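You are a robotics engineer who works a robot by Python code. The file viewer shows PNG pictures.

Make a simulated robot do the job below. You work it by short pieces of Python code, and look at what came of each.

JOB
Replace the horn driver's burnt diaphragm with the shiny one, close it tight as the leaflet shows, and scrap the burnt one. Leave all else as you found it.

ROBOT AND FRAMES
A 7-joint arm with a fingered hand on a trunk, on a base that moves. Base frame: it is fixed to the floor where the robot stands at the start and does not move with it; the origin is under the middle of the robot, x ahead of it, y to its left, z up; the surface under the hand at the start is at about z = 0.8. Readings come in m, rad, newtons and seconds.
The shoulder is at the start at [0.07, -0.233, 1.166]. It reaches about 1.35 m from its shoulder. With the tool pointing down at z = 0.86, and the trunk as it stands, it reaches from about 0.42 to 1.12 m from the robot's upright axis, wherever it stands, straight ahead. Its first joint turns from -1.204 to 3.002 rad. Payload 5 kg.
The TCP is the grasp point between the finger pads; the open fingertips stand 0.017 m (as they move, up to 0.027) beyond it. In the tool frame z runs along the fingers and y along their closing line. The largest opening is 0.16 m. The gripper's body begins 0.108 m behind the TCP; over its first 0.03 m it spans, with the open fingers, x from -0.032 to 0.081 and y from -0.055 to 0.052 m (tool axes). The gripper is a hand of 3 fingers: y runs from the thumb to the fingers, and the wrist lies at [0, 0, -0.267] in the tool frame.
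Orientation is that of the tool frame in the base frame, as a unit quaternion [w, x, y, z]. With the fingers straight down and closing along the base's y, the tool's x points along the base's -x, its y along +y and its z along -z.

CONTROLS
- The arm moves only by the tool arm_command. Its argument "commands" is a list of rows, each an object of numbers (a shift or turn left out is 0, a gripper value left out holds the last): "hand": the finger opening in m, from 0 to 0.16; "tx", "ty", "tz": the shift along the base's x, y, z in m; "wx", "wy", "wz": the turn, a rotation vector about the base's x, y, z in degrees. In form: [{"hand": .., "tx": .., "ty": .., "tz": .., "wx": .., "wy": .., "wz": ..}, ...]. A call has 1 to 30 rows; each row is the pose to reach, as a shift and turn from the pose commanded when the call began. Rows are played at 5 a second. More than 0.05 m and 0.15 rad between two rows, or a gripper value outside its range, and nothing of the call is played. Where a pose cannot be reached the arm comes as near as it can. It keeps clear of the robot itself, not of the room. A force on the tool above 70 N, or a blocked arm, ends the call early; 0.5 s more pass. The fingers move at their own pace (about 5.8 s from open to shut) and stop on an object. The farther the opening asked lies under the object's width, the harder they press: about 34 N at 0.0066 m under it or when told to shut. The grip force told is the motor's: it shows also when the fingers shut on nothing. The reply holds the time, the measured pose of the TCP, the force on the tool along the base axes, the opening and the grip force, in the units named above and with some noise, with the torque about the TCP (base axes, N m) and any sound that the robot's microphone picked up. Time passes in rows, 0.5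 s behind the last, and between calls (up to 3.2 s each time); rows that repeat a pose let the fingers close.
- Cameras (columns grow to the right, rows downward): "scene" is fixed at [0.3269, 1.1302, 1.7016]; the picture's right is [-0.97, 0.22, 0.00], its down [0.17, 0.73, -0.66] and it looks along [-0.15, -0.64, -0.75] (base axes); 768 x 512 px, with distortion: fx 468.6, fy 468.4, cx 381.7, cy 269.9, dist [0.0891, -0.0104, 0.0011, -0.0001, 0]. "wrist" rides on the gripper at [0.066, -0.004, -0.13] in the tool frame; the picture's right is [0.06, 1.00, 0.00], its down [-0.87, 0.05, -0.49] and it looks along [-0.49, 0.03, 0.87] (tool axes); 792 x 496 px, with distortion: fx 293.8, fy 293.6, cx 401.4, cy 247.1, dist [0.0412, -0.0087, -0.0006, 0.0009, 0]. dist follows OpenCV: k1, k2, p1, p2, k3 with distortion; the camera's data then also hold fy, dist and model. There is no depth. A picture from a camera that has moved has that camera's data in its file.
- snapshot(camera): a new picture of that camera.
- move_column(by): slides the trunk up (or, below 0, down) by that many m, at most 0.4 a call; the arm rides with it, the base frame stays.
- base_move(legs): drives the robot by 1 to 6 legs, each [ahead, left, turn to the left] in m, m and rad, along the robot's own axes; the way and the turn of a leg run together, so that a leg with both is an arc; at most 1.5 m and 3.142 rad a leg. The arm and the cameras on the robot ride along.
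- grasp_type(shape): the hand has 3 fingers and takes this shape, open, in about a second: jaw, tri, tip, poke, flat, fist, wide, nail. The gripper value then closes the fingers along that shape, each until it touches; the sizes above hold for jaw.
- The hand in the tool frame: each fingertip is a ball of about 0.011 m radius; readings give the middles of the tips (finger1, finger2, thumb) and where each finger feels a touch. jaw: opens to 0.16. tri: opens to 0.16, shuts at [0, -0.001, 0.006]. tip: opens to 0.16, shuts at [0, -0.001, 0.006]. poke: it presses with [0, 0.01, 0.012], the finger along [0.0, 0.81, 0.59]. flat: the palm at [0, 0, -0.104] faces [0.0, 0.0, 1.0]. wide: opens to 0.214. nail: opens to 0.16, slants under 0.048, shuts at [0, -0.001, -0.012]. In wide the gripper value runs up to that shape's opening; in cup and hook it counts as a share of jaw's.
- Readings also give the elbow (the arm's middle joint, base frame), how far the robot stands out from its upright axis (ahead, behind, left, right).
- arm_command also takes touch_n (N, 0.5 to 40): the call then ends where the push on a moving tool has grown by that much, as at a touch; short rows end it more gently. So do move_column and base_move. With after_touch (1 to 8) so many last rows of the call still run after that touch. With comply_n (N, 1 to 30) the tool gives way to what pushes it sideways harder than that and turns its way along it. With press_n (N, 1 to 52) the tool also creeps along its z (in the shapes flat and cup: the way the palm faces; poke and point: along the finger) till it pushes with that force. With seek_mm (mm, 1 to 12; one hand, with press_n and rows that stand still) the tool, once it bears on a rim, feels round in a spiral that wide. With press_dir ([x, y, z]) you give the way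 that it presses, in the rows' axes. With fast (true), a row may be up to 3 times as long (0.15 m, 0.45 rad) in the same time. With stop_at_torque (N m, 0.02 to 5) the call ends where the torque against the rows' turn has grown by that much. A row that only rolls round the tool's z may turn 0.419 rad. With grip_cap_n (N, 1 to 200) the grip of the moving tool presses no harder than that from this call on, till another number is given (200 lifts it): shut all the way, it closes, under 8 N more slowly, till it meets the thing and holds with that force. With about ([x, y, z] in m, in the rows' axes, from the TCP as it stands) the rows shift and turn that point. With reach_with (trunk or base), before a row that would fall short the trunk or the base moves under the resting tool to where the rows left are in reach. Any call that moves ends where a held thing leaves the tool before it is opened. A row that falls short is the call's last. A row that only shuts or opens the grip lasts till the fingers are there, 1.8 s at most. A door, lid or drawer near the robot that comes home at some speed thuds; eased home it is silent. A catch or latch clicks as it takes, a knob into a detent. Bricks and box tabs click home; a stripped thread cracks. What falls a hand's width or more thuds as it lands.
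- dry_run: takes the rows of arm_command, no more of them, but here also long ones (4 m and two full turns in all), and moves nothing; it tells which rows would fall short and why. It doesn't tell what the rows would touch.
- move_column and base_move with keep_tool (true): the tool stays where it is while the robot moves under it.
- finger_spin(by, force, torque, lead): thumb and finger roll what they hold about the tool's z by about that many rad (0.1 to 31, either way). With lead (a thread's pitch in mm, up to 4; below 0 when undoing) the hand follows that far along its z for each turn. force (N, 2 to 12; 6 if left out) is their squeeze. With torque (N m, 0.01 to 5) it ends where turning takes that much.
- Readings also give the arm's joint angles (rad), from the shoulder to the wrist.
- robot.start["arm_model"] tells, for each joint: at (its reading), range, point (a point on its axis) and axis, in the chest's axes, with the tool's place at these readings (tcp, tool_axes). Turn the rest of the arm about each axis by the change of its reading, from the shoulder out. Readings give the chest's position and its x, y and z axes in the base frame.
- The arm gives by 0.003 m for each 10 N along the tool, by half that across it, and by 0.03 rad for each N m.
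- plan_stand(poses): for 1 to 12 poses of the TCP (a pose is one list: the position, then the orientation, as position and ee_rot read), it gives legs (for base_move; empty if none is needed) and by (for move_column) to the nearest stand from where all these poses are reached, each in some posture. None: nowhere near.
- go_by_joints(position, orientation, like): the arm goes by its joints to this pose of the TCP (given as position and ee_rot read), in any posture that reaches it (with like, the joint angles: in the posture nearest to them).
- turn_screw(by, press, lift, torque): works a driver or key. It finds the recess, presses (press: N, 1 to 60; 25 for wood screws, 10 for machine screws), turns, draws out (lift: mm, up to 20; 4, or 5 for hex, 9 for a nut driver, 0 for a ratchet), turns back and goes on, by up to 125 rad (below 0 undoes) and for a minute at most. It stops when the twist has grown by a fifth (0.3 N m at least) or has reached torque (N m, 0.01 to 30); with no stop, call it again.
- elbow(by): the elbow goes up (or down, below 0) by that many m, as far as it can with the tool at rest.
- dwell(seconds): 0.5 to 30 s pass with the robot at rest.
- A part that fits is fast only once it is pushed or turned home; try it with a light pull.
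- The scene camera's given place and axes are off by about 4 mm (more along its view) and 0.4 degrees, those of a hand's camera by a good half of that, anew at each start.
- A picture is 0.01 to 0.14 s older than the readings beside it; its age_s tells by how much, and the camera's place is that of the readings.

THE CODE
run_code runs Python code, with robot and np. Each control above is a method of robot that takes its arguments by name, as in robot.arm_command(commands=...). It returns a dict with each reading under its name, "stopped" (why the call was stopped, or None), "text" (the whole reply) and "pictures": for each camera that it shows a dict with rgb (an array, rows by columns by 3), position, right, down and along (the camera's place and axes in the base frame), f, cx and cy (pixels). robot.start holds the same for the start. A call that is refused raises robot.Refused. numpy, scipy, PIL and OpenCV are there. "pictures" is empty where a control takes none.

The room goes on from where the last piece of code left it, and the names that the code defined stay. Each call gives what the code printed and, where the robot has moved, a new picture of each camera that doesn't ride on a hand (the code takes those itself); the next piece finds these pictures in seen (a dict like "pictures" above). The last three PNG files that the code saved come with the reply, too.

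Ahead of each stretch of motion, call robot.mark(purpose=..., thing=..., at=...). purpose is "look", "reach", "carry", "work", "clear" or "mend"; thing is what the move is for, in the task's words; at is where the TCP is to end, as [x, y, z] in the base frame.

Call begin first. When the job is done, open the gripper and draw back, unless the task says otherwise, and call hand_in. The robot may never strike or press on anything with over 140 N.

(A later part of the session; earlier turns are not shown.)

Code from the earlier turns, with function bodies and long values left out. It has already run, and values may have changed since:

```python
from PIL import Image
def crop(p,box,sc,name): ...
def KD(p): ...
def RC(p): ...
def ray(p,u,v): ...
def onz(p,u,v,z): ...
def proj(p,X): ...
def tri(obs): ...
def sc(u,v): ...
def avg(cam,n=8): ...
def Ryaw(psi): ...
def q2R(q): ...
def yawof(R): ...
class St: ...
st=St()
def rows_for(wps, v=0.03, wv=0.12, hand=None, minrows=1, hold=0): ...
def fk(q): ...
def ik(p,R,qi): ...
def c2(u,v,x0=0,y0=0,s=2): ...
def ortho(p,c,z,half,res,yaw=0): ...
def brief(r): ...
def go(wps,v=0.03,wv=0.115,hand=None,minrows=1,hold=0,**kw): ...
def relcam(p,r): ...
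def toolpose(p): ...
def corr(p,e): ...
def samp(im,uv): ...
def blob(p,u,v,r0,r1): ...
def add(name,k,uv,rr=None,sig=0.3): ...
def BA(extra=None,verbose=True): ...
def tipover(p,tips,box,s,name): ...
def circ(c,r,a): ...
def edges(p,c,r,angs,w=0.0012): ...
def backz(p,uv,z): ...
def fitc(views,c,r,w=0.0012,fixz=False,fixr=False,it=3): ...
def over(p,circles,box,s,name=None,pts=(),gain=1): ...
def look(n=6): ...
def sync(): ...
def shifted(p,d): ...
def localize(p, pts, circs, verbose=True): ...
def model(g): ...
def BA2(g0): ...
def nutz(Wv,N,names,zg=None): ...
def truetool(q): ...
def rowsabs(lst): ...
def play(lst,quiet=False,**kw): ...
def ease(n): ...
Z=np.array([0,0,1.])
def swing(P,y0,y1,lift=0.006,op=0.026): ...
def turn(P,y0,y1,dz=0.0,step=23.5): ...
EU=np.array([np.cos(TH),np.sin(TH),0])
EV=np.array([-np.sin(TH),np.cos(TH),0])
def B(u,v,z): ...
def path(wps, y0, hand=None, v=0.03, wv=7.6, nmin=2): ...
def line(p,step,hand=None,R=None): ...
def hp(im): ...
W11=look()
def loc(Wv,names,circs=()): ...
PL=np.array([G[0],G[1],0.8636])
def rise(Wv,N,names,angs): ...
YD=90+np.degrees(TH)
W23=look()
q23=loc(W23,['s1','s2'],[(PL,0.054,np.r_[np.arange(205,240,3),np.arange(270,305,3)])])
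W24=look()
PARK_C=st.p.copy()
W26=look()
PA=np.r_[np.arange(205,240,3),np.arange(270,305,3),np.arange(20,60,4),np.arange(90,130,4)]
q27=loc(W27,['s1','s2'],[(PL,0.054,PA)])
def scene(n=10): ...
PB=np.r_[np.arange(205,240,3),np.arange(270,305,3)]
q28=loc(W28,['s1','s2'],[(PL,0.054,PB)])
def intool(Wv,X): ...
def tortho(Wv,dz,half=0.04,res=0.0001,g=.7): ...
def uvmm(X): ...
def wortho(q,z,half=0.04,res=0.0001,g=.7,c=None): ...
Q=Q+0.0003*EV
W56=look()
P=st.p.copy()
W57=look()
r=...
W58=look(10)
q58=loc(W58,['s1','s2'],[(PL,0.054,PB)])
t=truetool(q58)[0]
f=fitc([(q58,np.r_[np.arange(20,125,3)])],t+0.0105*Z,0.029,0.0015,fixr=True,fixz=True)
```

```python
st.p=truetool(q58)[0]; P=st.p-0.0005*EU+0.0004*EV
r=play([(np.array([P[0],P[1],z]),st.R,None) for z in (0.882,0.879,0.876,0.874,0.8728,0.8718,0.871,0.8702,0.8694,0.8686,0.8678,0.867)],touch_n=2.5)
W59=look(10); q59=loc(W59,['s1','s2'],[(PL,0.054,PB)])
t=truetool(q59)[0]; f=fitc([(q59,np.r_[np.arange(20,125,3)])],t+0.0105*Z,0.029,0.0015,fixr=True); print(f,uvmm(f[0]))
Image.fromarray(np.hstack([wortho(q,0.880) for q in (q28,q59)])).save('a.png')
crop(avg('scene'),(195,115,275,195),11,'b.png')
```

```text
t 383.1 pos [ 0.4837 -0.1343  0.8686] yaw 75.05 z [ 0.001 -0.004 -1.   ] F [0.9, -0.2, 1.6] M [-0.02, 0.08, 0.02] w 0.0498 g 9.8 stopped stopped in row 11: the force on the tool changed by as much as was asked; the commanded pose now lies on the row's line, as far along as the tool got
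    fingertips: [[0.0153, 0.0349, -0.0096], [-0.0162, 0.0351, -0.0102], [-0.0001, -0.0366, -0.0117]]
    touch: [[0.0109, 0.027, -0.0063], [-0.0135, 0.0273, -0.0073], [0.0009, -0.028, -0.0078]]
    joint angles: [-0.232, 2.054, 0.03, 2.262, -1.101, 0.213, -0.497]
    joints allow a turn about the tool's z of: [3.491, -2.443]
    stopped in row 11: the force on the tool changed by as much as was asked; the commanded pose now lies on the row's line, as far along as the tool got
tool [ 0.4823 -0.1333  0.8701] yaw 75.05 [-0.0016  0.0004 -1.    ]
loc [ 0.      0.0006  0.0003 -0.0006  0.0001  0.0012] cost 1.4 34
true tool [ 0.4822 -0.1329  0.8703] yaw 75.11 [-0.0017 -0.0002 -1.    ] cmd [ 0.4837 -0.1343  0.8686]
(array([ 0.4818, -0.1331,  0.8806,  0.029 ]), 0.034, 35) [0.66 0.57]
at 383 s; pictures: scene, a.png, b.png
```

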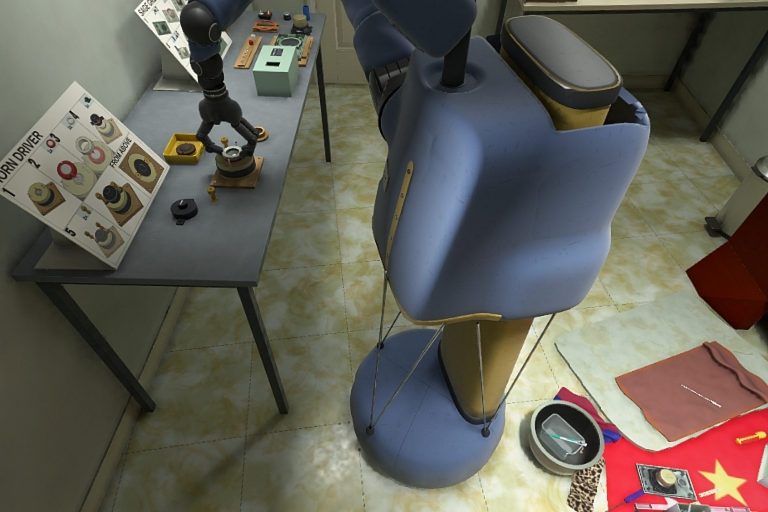

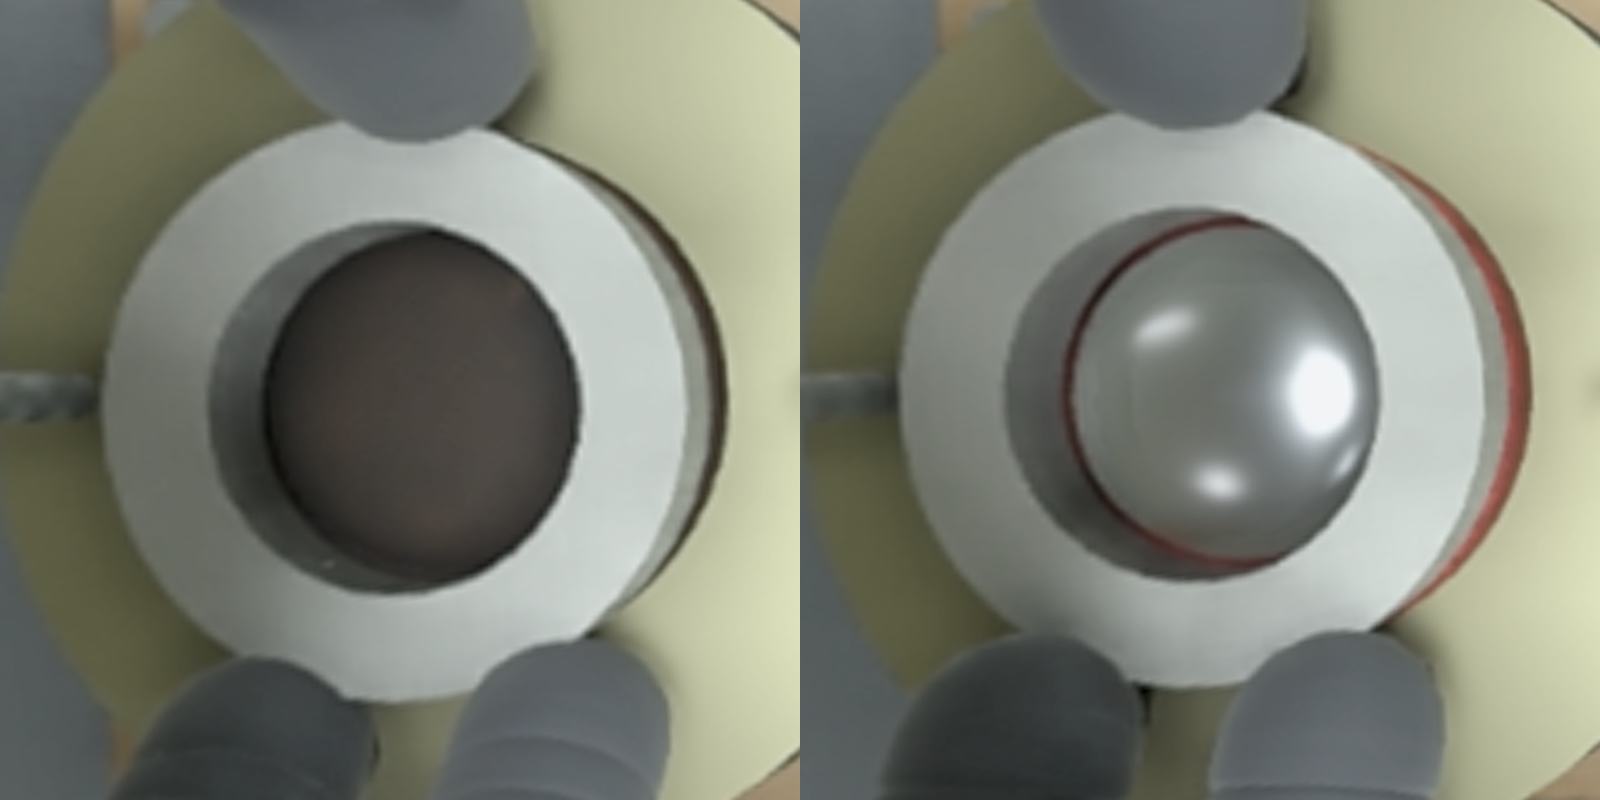

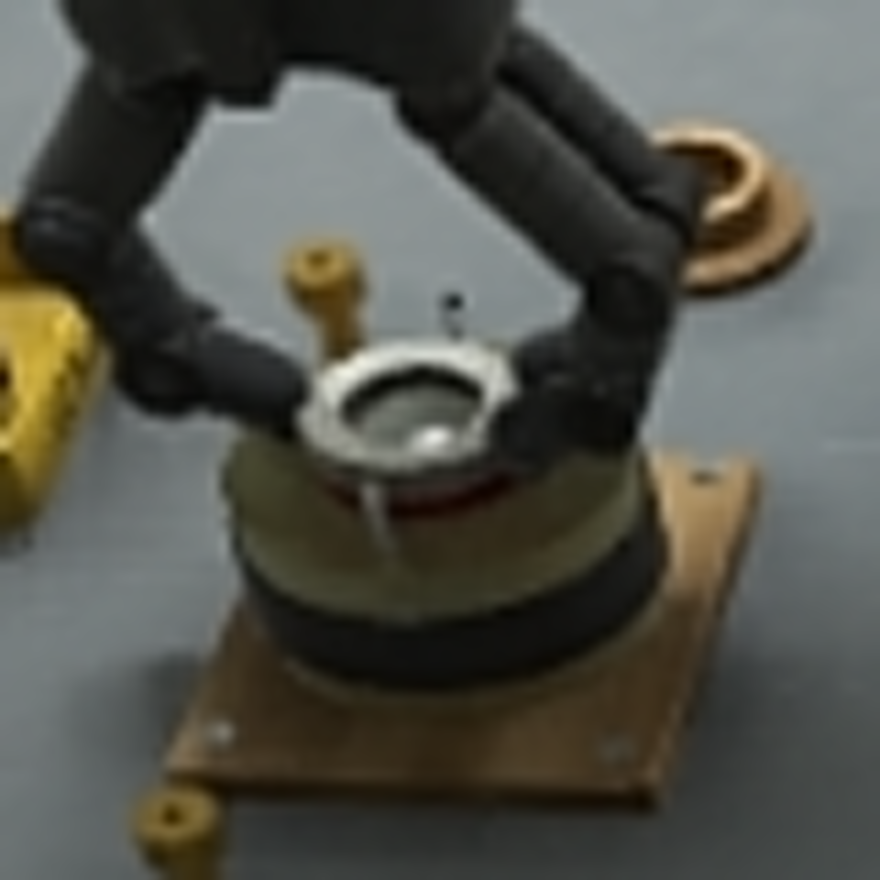

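```python
st.p=truetool(q59)[0]; st.R=Ryaw(YD); P=st.p.copy()
robot.mark(purpose='clear',thing="white ring",at=(P+0.045*Z).tolist())
r=play([(P,st.R,0.055),(P,st.R,0.055),(P+0.003*Z,st.R,0.06),(P+0.008*Z,st.R,0.06),(P+0.018*Z,st.R,0.06),(P+0.032*Z,st.R,0.06),(P+0.045*Z,st.R,0.06)])
W60=look(10); q60=loc(W60,['s1','s2'],[(PL,0.054,PA)])
f=fitc([(q60,np.arange(-20,170,3))],B(0,0,0.88),0.029,0.002,fixr=True); print(f,uvmm(f[0]))
f=fitc([(q27,np.arange(-20,170,3))],B(0,0,0.88),0.029,0.002,fixr=True); print(f,uvmm(f[0]))
Image.fromarray(np.hstack([wortho(q,0.880) for q in (q27,q60)])).save('a.png')
```

```text
t 385.3 pos [ 0.4828 -0.1327  0.9139] yaw 75.05 z [ 0.002 -0.003 -1.   ] F [-1.0, -0.4, -0.6] M [-0.01, -0.02, 0.0] w 0.0603 g 0.1 stopped None
    fingertips: [[0.015, 0.0398, -0.0026], [-0.0145, 0.0407, -0.0035], [-0.0002, -0.0421, -0.0043]]
    joint angles: [-0.147, 2.082, 0.03, 2.264, -1.14, 0.291, -0.499]
    joints allow a turn about the tool's z of: [3.491, -2.443]
tool [ 0.4812 -0.1327  0.9138] yaw 75.07 [-0.0007 -0.0017 -1.    ]
loc [ 0.0005  0.0005  0.0012 -0.0002 -0.0002  0.0009] cost 18.8 53
true tool [ 0.4817 -0.1322  0.915 ] yaw 75.13 [-0.0005 -0.0018 -1.    ] cmd [ 0.4822 -0.1329  0.9153]
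(array([ 0.4812, -0.1331,  0.8807,  0.029 ]), 0.063, 64) [0.1  0.41]
(array([ 0.481 , -0.1336,  0.8807,  0.029 ]), 0.035, 64) [-0.02 -0.13]
at 385 s; pictures: scene, a.png
```

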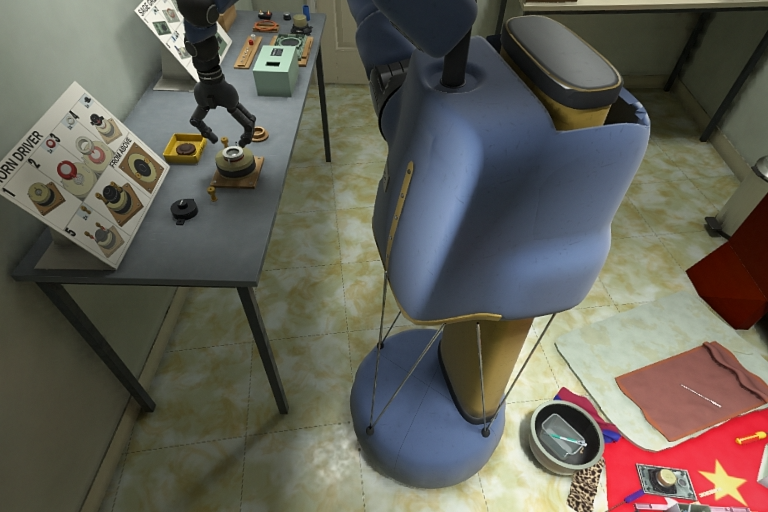

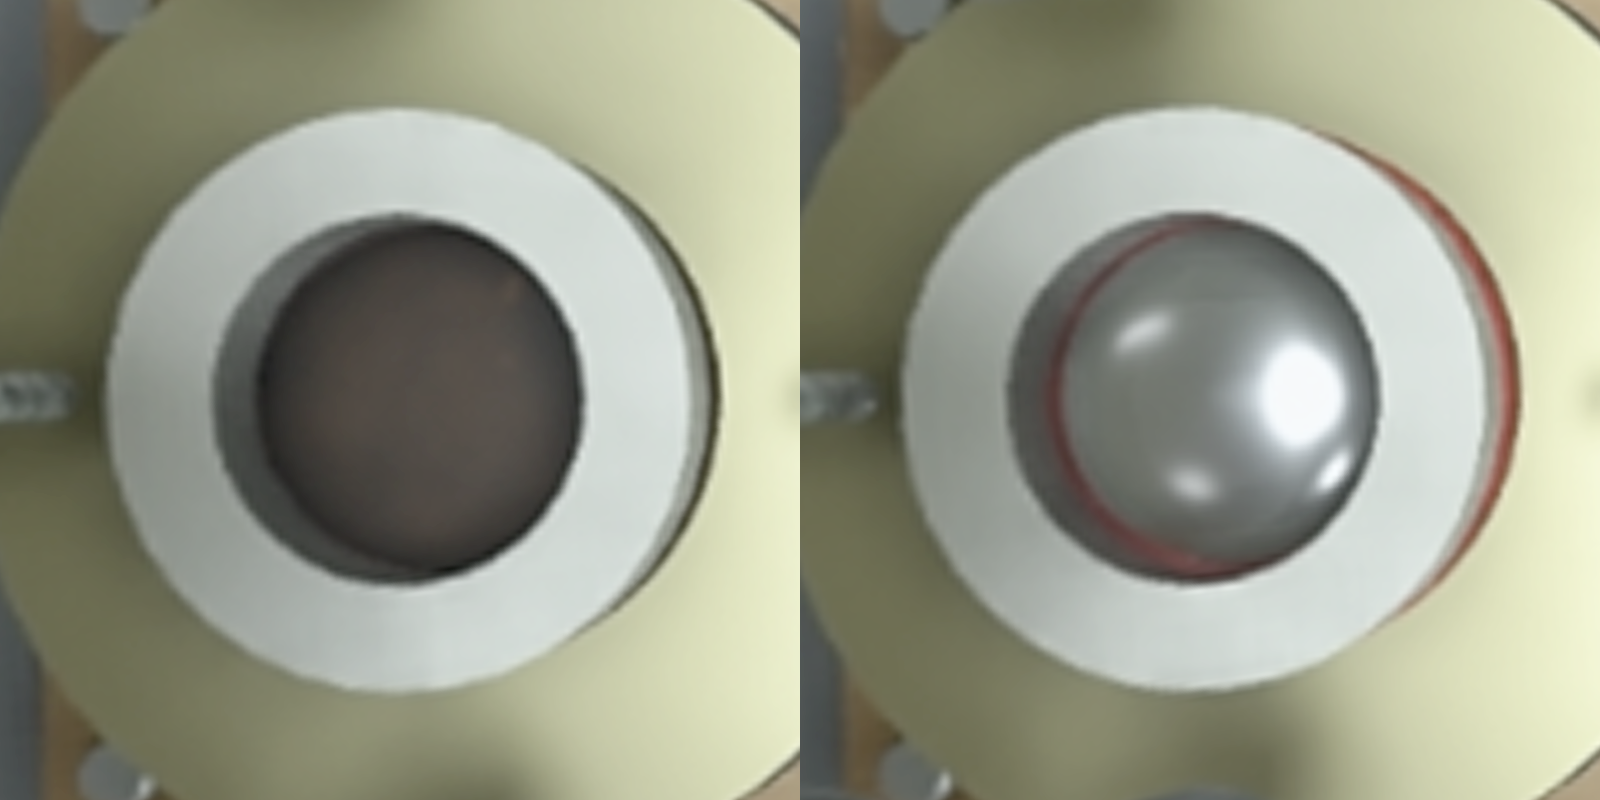

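```python
st.p=truetool(q60)[0]
robot.mark(purpose='reach',thing="horn driver's cover",at=PARK_C.tolist())
r=robot.grasp_type(shape='tip')
r=play(path([(B(0.025,0.05,0.927),YD),(B(0.08,0.15,0.905),YD),(PARK_C+0.043*Z,YD)],YD,0.076,v=0.016))
W61=look()
def coverfit(Wv,dz):
    t=toolpose(Wv)[0]; f=fitc([(Wv,np.r_[np.arange(0,55,3),np.arange(95,135,3)])],t-dz*Z,0.0334,0.003,fixr=True); print(f,intool(Wv,f[0])); return intool(Wv,f[0])
coverfit(W24,0.0); coverfit(W26,0.044); coverfit(W61,0.043)
Image.fromarray(np.hstack([tortho(W24,0.0145,0.06,0.00015,.6),tortho(W61,0.0575,0.06,0.00015,.6)])).save('a.png')
```

```text
t 390.0 pos [0.6308 0.0184 0.8663] yaw 75.05 z [ 0.001 -0.004 -1.   ] F [0.2, 0.2, 0.3] M [-0.01, 0.0, 0.01] w 0.0762 g 0.1 stopped None
    fingertips: [[0.0149, 0.0481, 0.007], [-0.015, 0.0472, 0.0051], [0.0, -0.05, 0.0049]]
    joint angles: [-0.723, 2.356, 0.485, 2.096, -0.955, 0.288, -0.222]
    joints allow a turn about the tool's z of: [3.316, -2.793]
tool [0.6308 0.0186 0.8667] yaw 75.09 [-0.0012 -0.0016 -1.    ]
(array([ 0.481 , -0.1336,  0.915 ,  0.0334]), 0.028, 33) [ 0.0001  0.0005 -0.0014]
(array([0.6296, 0.0183, 0.8243, 0.0334]), 0.062, 33) [0.0006 0.0002 0.0427]
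(array([0.6303, 0.0191, 0.8242, 0.0334]), 0.044, 33) [-0.0005  0.0005  0.0425]
at 390 s; pictures: scene, a.png
```

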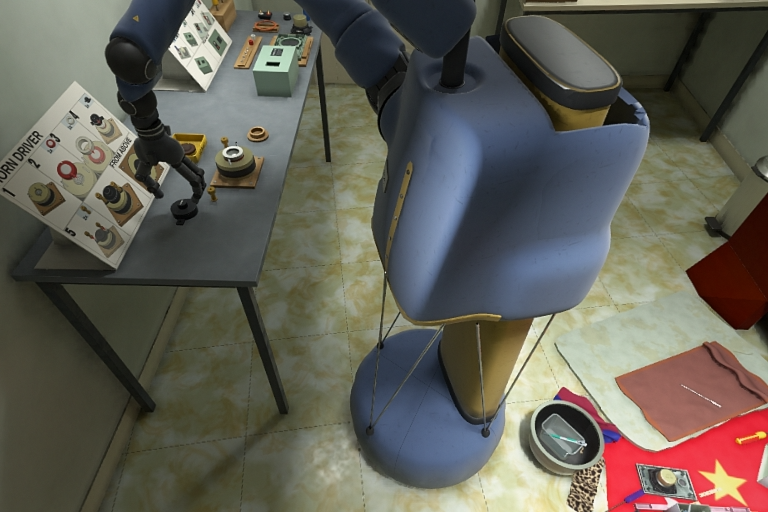

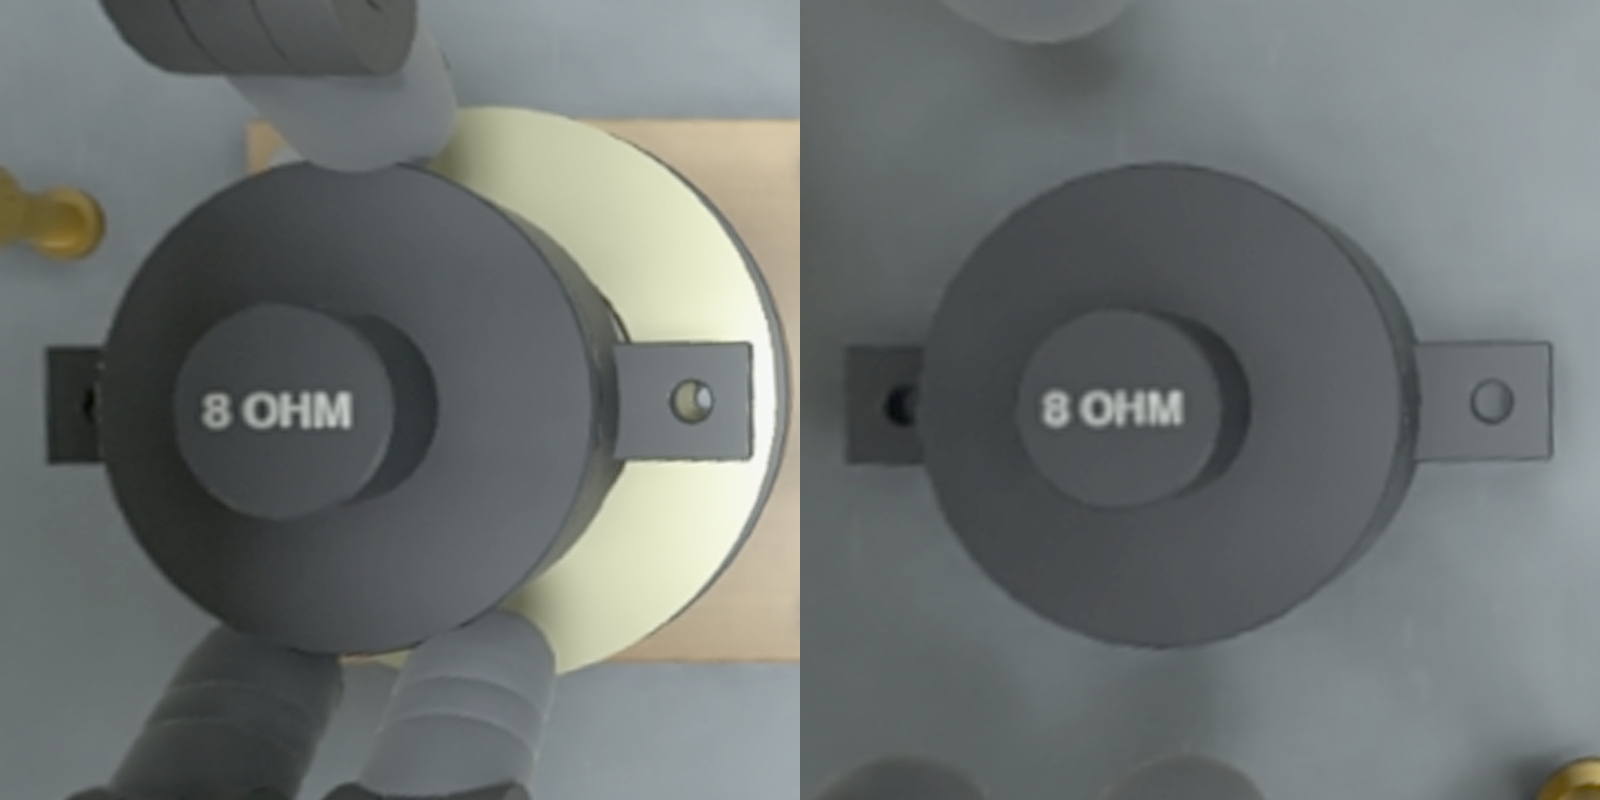

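```python
P=PARK_C+0.0003*EV
r=play(path([(P,YD)],YD,0.076,v=0.012)+[(P,Ryaw(YD),0.04)]*3,grip_cap_n=12)
robot.mark(purpose='carry',thing="horn driver's cover",at=B(0,0,0.8838).tolist())
r=play([(P+0.003*Z,st.R,None)]+[(p+0.0*Z,R,h) for p,R,h in path([(P+0.05*Z,YD),(B(0.07,0.125,0.915),YD),(B(0.006,0.01,0.924),YD),(B(0.0005,0,0.911),YD)],YD,v=0.022)])
W62=look(10); q62=loc(W62,['s1','s2'],[(PL,0.054,PB)])
c=coverfit(W62,0.0); t,R=truetool(q62); print(uvmm(t+R@c))
Image.fromarray(np.hstack([tortho(W24,0.0145,0.06,0.00015,.6),tortho(W62,0.0145,0.06,0.00015,.6)])).save('a.png')
```

```text
t 392.5 pos [0.6328 0.0177 0.8225] yaw 75.05 z [ 0.001 -0.004 -1.   ] F [-0.7, 0.4, -0.6] M [-0.01, 0.0, -0.02] w 0.0592 g 11.9 stopped None
    mean force: [0.13, 0.22, -0.07]
    fingertips: [[0.0148, 0.0401, 0.0071], [-0.0147, 0.0407, 0.006], [-0.0001, -0.041, 0.0054]]
    touch: [[0.012, 0.032, 0.0063], [-0.0127, 0.0333, 0.0057], [-0.0006, -0.0315, 0.0052]]
    joint angles: [-0.794, 2.36, 0.475, 2.087, -0.909, 0.227, -0.22]
    joints allow a turn about the tool's z of: [3.316, -2.793]
t 395.9 pos [ 0.4833 -0.1347  0.91  ] yaw 75.05 z [ 0.002 -0.003 -1.   ] F [0.2, 0.1, -1.3] M [0.02, 0.0, 0.0] w 0.059 g 11.9 stopped None
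    fingertips: [[0.0148, 0.0401, 0.0071], [-0.0147, 0.0407, 0.006], [-0.0001, -0.041, 0.0054]]
    touch: [[0.0119, 0.0324, 0.0056], [-0.0123, 0.0334, 0.0052], [-0.0015, -0.033, 0.005]]
    joint angles: [-0.157, 2.04, 0.061, 2.26, -1.187, 0.276, -0.51]
    joints allow a turn about the tool's z of: [3.491, -2.443]
tool [ 0.4836 -0.1343  0.9098] yaw 75.18 [ 0.     0.001 -1.   ]
loc [-0.001   0.0001  0.0006 -0.0009  0.0007 -0.0007] cost 2.1 34
true tool [ 0.4825 -0.1343  0.9103] yaw 75.14 [-0.0007  0.0002 -1.    ] cmd [ 0.4815 -0.1336  0.911 ]
(array([ 0.483 , -0.1342,  0.9114,  0.0334]), 0.032, 33) [ 0.0001  0.0007 -0.0016]
[ 1.   -0.49]
at 396 s; pictures: scene, a.png
```

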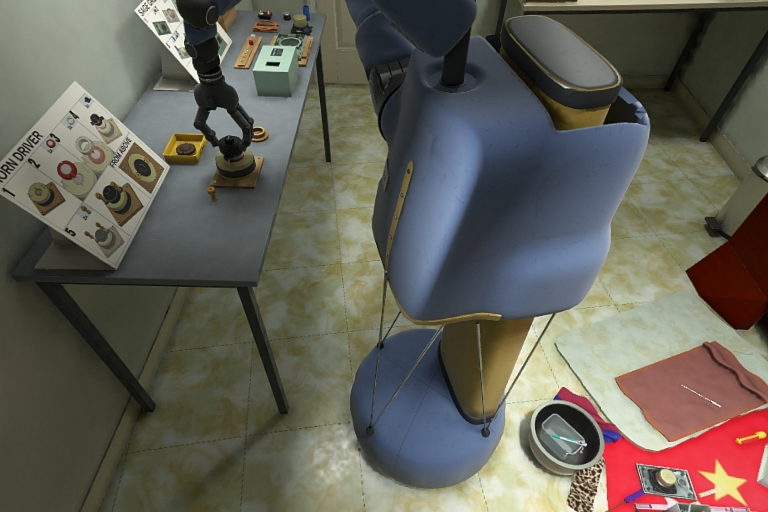

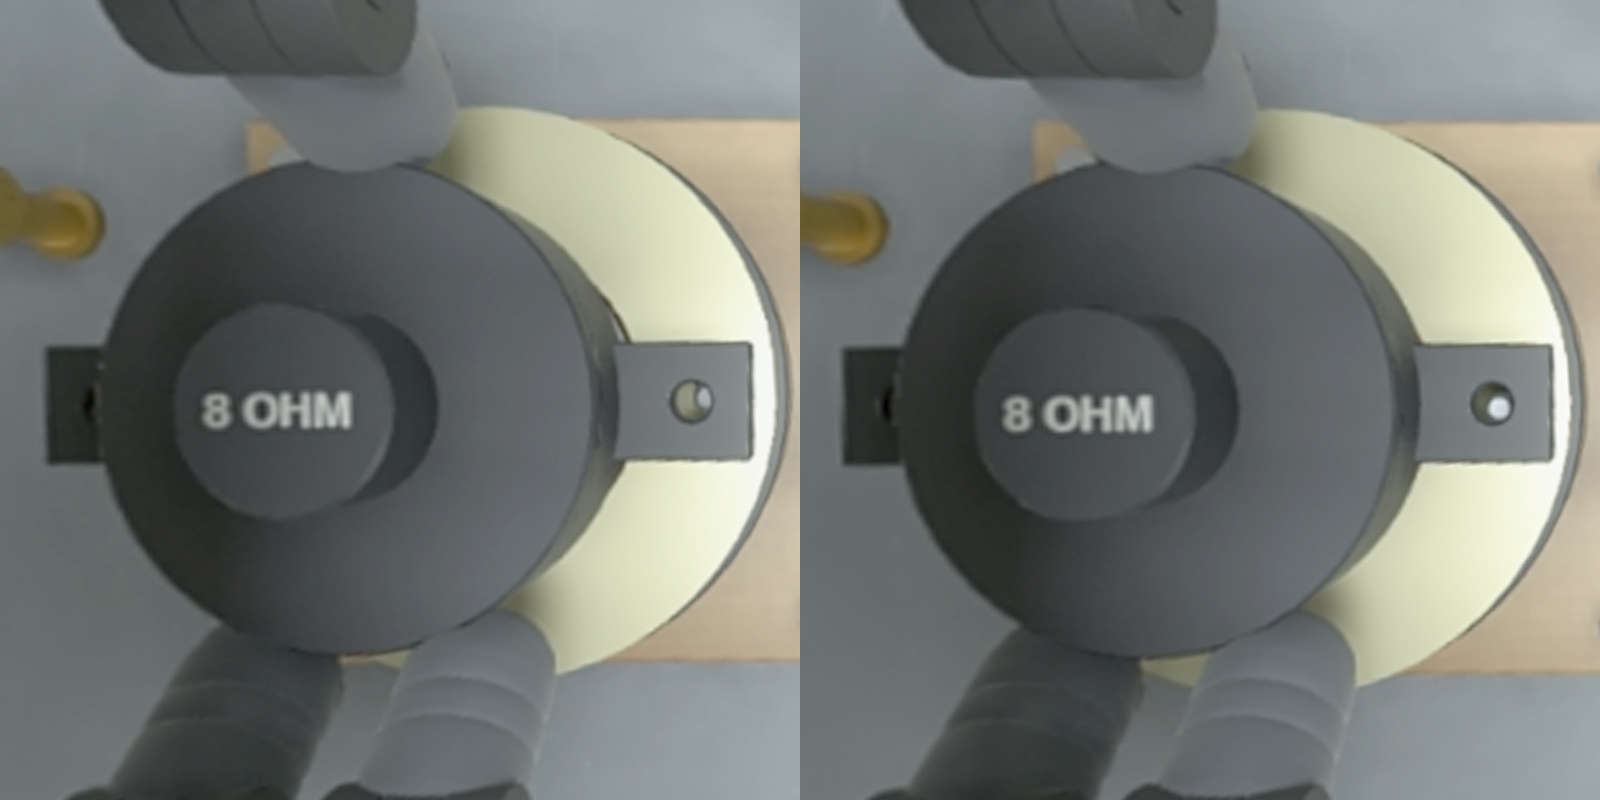

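```python
st.p=truetool(q62)[0]; P=st.p-0.0008*EU+0.0002*EV; Rr=Ryaw(YD-0.25)
r=play([(np.array([P[0],P[1],z]),Rr,None) for z in (0.909,0.9075,0.906,0.9048,0.9036,0.9024,0.9012,0.900,0.8988,0.8976)],touch_n=3)
W63=look(10); q63=loc(W63,['s1','s2'],[(PL,0.054,PB)])
c=coverfit(W63,0.0); t,R=truetool(q63); print(uvmm(t+R@c))
Image.fromarray(np.hstack([tortho(W62,0.0145,0.06,0.00015,.6),tortho(W63,0.0145,0.06,0.00015,.6)])).save('a.png')
```

```text
t 398.2 pos [ 0.484  -0.1354  0.8965] yaw 75.05 z [ 0.001 -0.004 -1.   ] F [-0.6, -0.2, -1.0] M [-0.02, -0.01, 0.03] w 0.059 g 12.0 stopped None
    fingertips: [[0.0148, 0.0401, 0.0071], [-0.0147, 0.0407, 0.006], [-0.0001, -0.041, 0.0054]]
    touch: [[0.0124, 0.0318, 0.0057], [-0.0131, 0.0333, 0.0057], [-0.0009, -0.0316, 0.0045]]
    joint angles: [-0.182, 2.033, 0.061, 2.262, -1.175, 0.253, -0.506]
    joints allow a turn about the tool's z of: [3.491, -2.443]
tool [ 0.482  -0.135   0.8973] yaw 75.15 [-0.0018 -0.0013 -1.    ]
loc [-0.0001  0.001   0.0006 -0.0003 -0.0003 -0.0006] cost 1.9 34
true tool [ 0.482  -0.134   0.8978] yaw 75.12 [-0.0015 -0.0017 -1.    ] cmd [ 0.4818 -0.1339  0.8976]
(array([ 0.4813, -0.135 ,  0.8991,  0.0334]), 0.033, 33) [ 0.0003  0.0007 -0.0018]
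[ 0.38 -0.49]
at 398 s; pictures: scene, a.png
```

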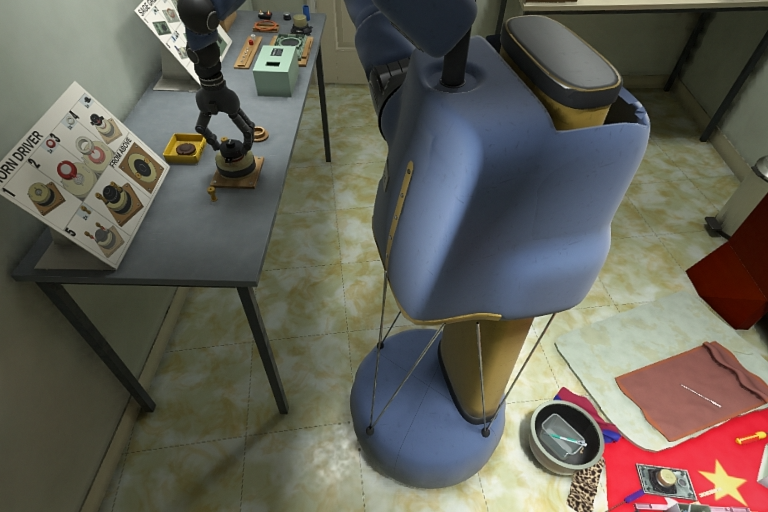

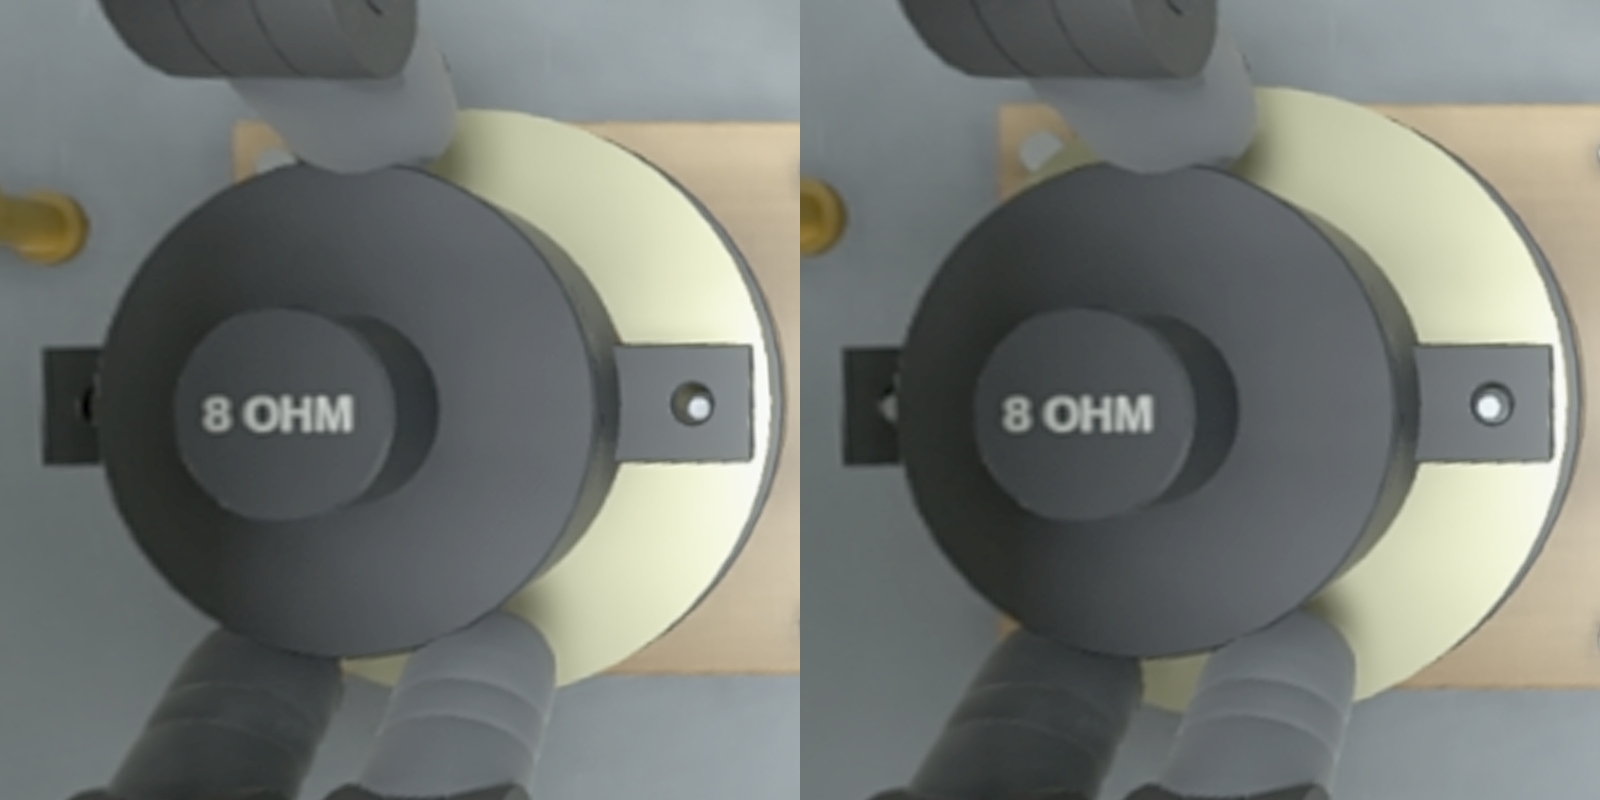

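```python
P=st.p+0.0003*EV
r=play(line([P[0],P[1],0.880],0.0012),touch_n=4)
W64=look(10); q64=loc(W64,['s1','s2'],[(PL,0.054,PB)])
for Wv,q in ((W23,q23),(W64,q64)):
    c=coverfit(Wv,0.0); t,R=truetool(q); print(uvmm(t+R@c),(t+R@c)[2])
Image.fromarray(np.hstack([wortho(q,0.869,0.06,0.00015,.6) for q in (q23,q64)])).save('a.png')
```

```text
t 401.9 pos [ 0.4839 -0.1337  0.8813] yaw 75.05 z [ 0.001 -0.004 -1.   ] F [0.2, -0.1, -0.2] M [-0.02, 0.04, 0.0] w 0.059 g 11.8 stopped stopped in row 15: the force on the tool changed by as much as was asked; the commanded pose now lies on the row's line, as far along as the tool got
    fingertips: [[0.0144, 0.0398, 0.0064], [-0.0152, 0.0402, 0.0057], [-0.0001, -0.041, 0.0054]]
    touch: [[0.0122, 0.0317, 0.0059], [-0.0124, 0.0332, 0.0065], [-0.0011, -0.0323, 0.0046]]
    joint angles: [-0.209, 2.025, 0.061, 2.262, -1.161, 0.227, -0.503]
    joints allow a turn about the tool's z of: [3.491, -2.443]
    stopped in row 15: the force on the tool changed by as much as was asked; the commanded pose now lies on the row's line, as far along as the tool got
tool [ 0.4823 -0.1336  0.8828] yaw 75.18 [-0.0011  0.0004 -1.    ]
loc [-0.0006  0.0007  0.0002 -0.0007  0.     -0.0009] cost 2.1 34
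true tool [ 0.4817 -0.1331  0.8829] yaw 75.13 [-0.0012 -0.0003 -1.    ] cmd [ 0.4839 -0.1337  0.8813]
(array([ 0.481 , -0.1353,  0.8846,  0.0334]), 0.064, 33) [ 0.0002  0.0004 -0.0014]
[-0.59 -0.71] 0.8851765147146797
(array([ 0.4818, -0.1335,  0.8845,  0.0334]), 0.034, 33) [ 0.      0.0005 -0.0017]
[0.03 0.56] 0.8846326515644417
at 402 s; pictures: scene, a.png
```

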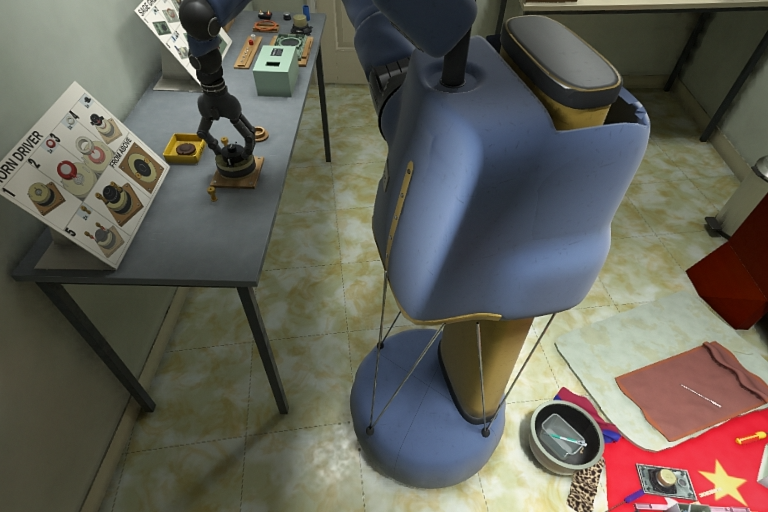

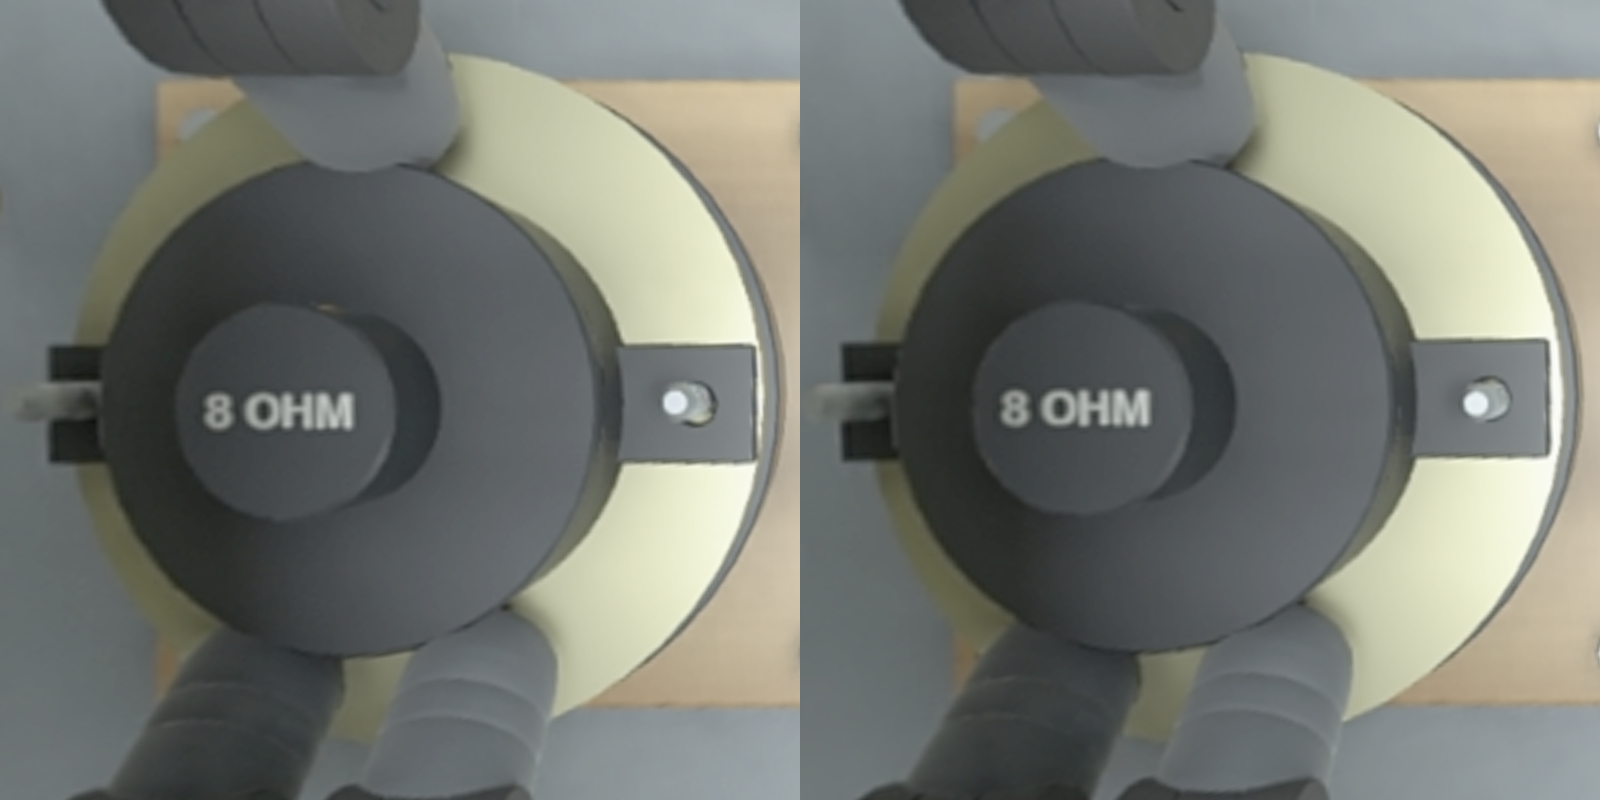

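```python
st.p=truetool(q64)[0]; st.R=Ryaw(YD); P=st.p.copy()
robot.mark(purpose='clear',thing="horn driver's cover",at=(P+0.04*Z).tolist())
r=play([(P,st.R,0.074),(P+0.006*Z,st.R,0.074),(P+0.02*Z,st.R,0.074),(P+0.04*Z,st.R,0.074)],quiet=True)
NRP=np.array([0.5124,-0.2696,0.8422]); YP=135
def ty(y): return Ryaw(y)[:,1]
TG=NRP-0.003*ty(YP)
robot.mark(purpose='reach',thing="right thumb nut",at=TG.tolist())
r=play(path([(B(0.025,-0.05,0.925),YD+22),(TG+[-0.002,0.01,0.06],YP-8),(TG+0.025*Z,YP)],YD,0.032,v=0.02))
W65=look()
def nutfit(Wv,dz,c=0.003):
    t,R=toolpose(Wv); y=yawof(R); X=t+R@np.array([0,c,dz])
    b=blob(Wv,*proj(Wv,X)[0],0.5,10); b=blob(Wv,*b,2,9); X=backz(Wv,[b],X[2])[0]
    f=fitc([(Wv,y+np.arange(-90,90,5))],X,0.01055,0.001,fixr=True)
    print('hole',b,intool(Wv,X),'rim',intool(Wv,f[0]),f[1:]); return intool(Wv,X)
c=nutfit(W65,0.025); nutfit(W11,0.03,0)
over(W65,[],(320,130,480,290),6,'a.png',gain=1.3);
```

```text
t 406.6 pos [ 0.5173 -0.2685  0.8655] yaw 134.46 z [ 0.006 -0.002 -1.   ] F [-0.3, 0.4, 0.5] M [0.01, -0.02, 0.01] w 0.0327 g 0.0 stopped None
    fingertips: [[0.0146, 0.0272, 0.0059], [-0.0149, 0.027, 0.007], [-0.0003, -0.0282, 0.0044]]
    joint angles: [-0.138, 2.026, -0.159, 2.004, -1.098, 0.274, -1.845]
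    joints allow a turn about the tool's z of: [4.887, -1.222]
tool [ 0.5151 -0.2693  0.8654] yaw 134.54 [ 0.0032  0.     -1.    ]
hole [402.1282 213.2239] [-0.0009  0.001   0.025 ] rim [-0.0004  0.0009  0.0243] (0.06, 36)
hole [399.6021 207.1454] [ 0.0007 -0.0006  0.03  ] rim [ 0.0004 -0.0006  0.0308] (0.034, 36)
at 407 s; pictures: scene, a.png
```

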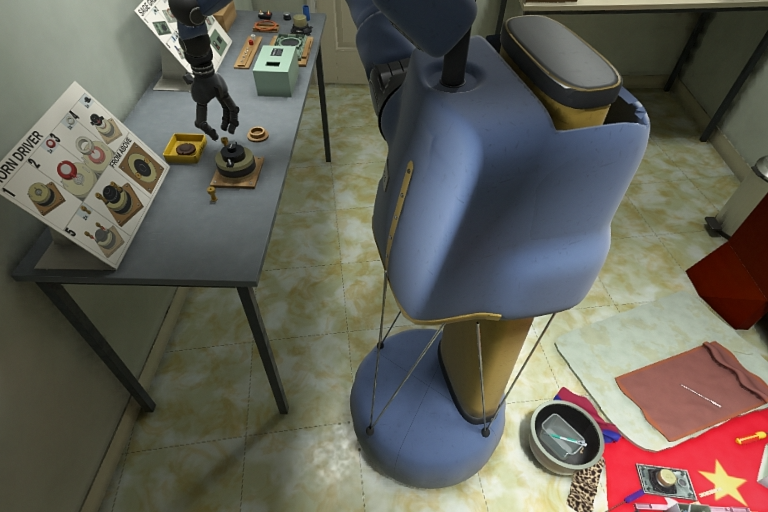

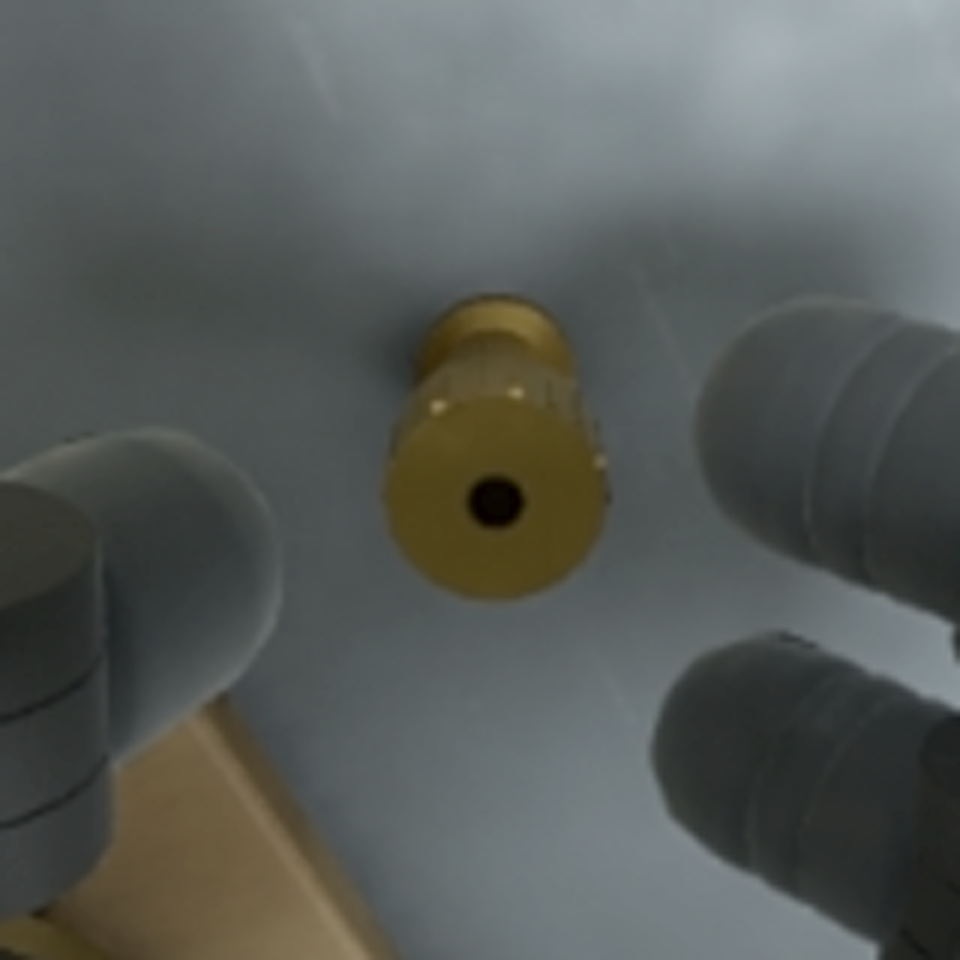

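```python
P=st.p+st.R@(np.array([-0.0004,0.0009,0.0243])-np.array([0,0.0028,-0.0015]))
r=play(path([(P,YP)],YP,0.025,v=0.009))
W66=look(); c=nutfit(W66,-0.0015)
d=st.R@np.array([0,c[1]-0.0028,0]); P=st.p+(d if np.linalg.norm(d)>0.0004 else 0)
r=play([(P,st.R,0.0)]*4,grip_cap_n=8)
W67=look(); nutfit(W67,-0.0015)
Image.fromarray(np.hstack([over(Wv,[],(350,160,450,270),7,gain=1.4) for Wv in (W66,W67)])).save('a.png')
```

```text
t 407.7 pos [ 0.517  -0.2674  0.8401] yaw 134.46 z [ 0.006 -0.002 -1.   ] F [-0.2, 0.1, -0.5] M [0.01, 0.01, -0.01] w 0.0241 g 0.1 stopped None
    fingertips: [[0.0151, 0.0227, 0.0062], [-0.0151, 0.0219, 0.0056], [-0.0001, -0.0228, 0.0053]]
    joint angles: [-0.185, 2.005, -0.148, 2.002, -1.077, 0.239, -1.84]
    joints allow a turn about the tool's z of: [4.887, -1.222]
tool [ 0.5157 -0.2679  0.8413] yaw 134.50 [ 0.0046 -0.0019 -1.    ]
hole [405.9802 233.3826] [-0.0002  0.0027 -0.0015] rim [ 0.0005  0.0027 -0.0024] (0.05, 36)
t 409.7 pos [ 0.517  -0.2673  0.8404] yaw 134.46 z [ 0.006 -0.002 -1.   ] F [-0.4, 0.8, -0.1] M [0.04, -0.02, -0.01] w 0.0068 g 6.9 stopped None
    mean force: [0.0, 0.01, 0.06]
    fingertips: [[0.0146, 0.0134, 0.0062], [-0.0155, 0.0151, 0.0072], [0.0004, -0.0158, 0.0049]]
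    touch: [[0.0092, 0.0075, 0.0061], [-0.0094, 0.0095, 0.0066], [0.0001, -0.0071, 0.0046]]
    joint angles: [-0.183, 2.005, -0.148, 2.002, -1.077, 0.239, -1.84]
    joints allow a turn about the tool's z of: [4.887, -1.222]
tool [ 0.5158 -0.2678  0.8416] yaw 134.49 [ 0.0052 -0.0022 -1.    ]
hole [405.6371 232.8673] [ 0.      0.0025 -0.0015] rim [ 0.0011  0.0023 -0.0026] (0.095, 28)
at 410 s; pictures: scene, a.png
```

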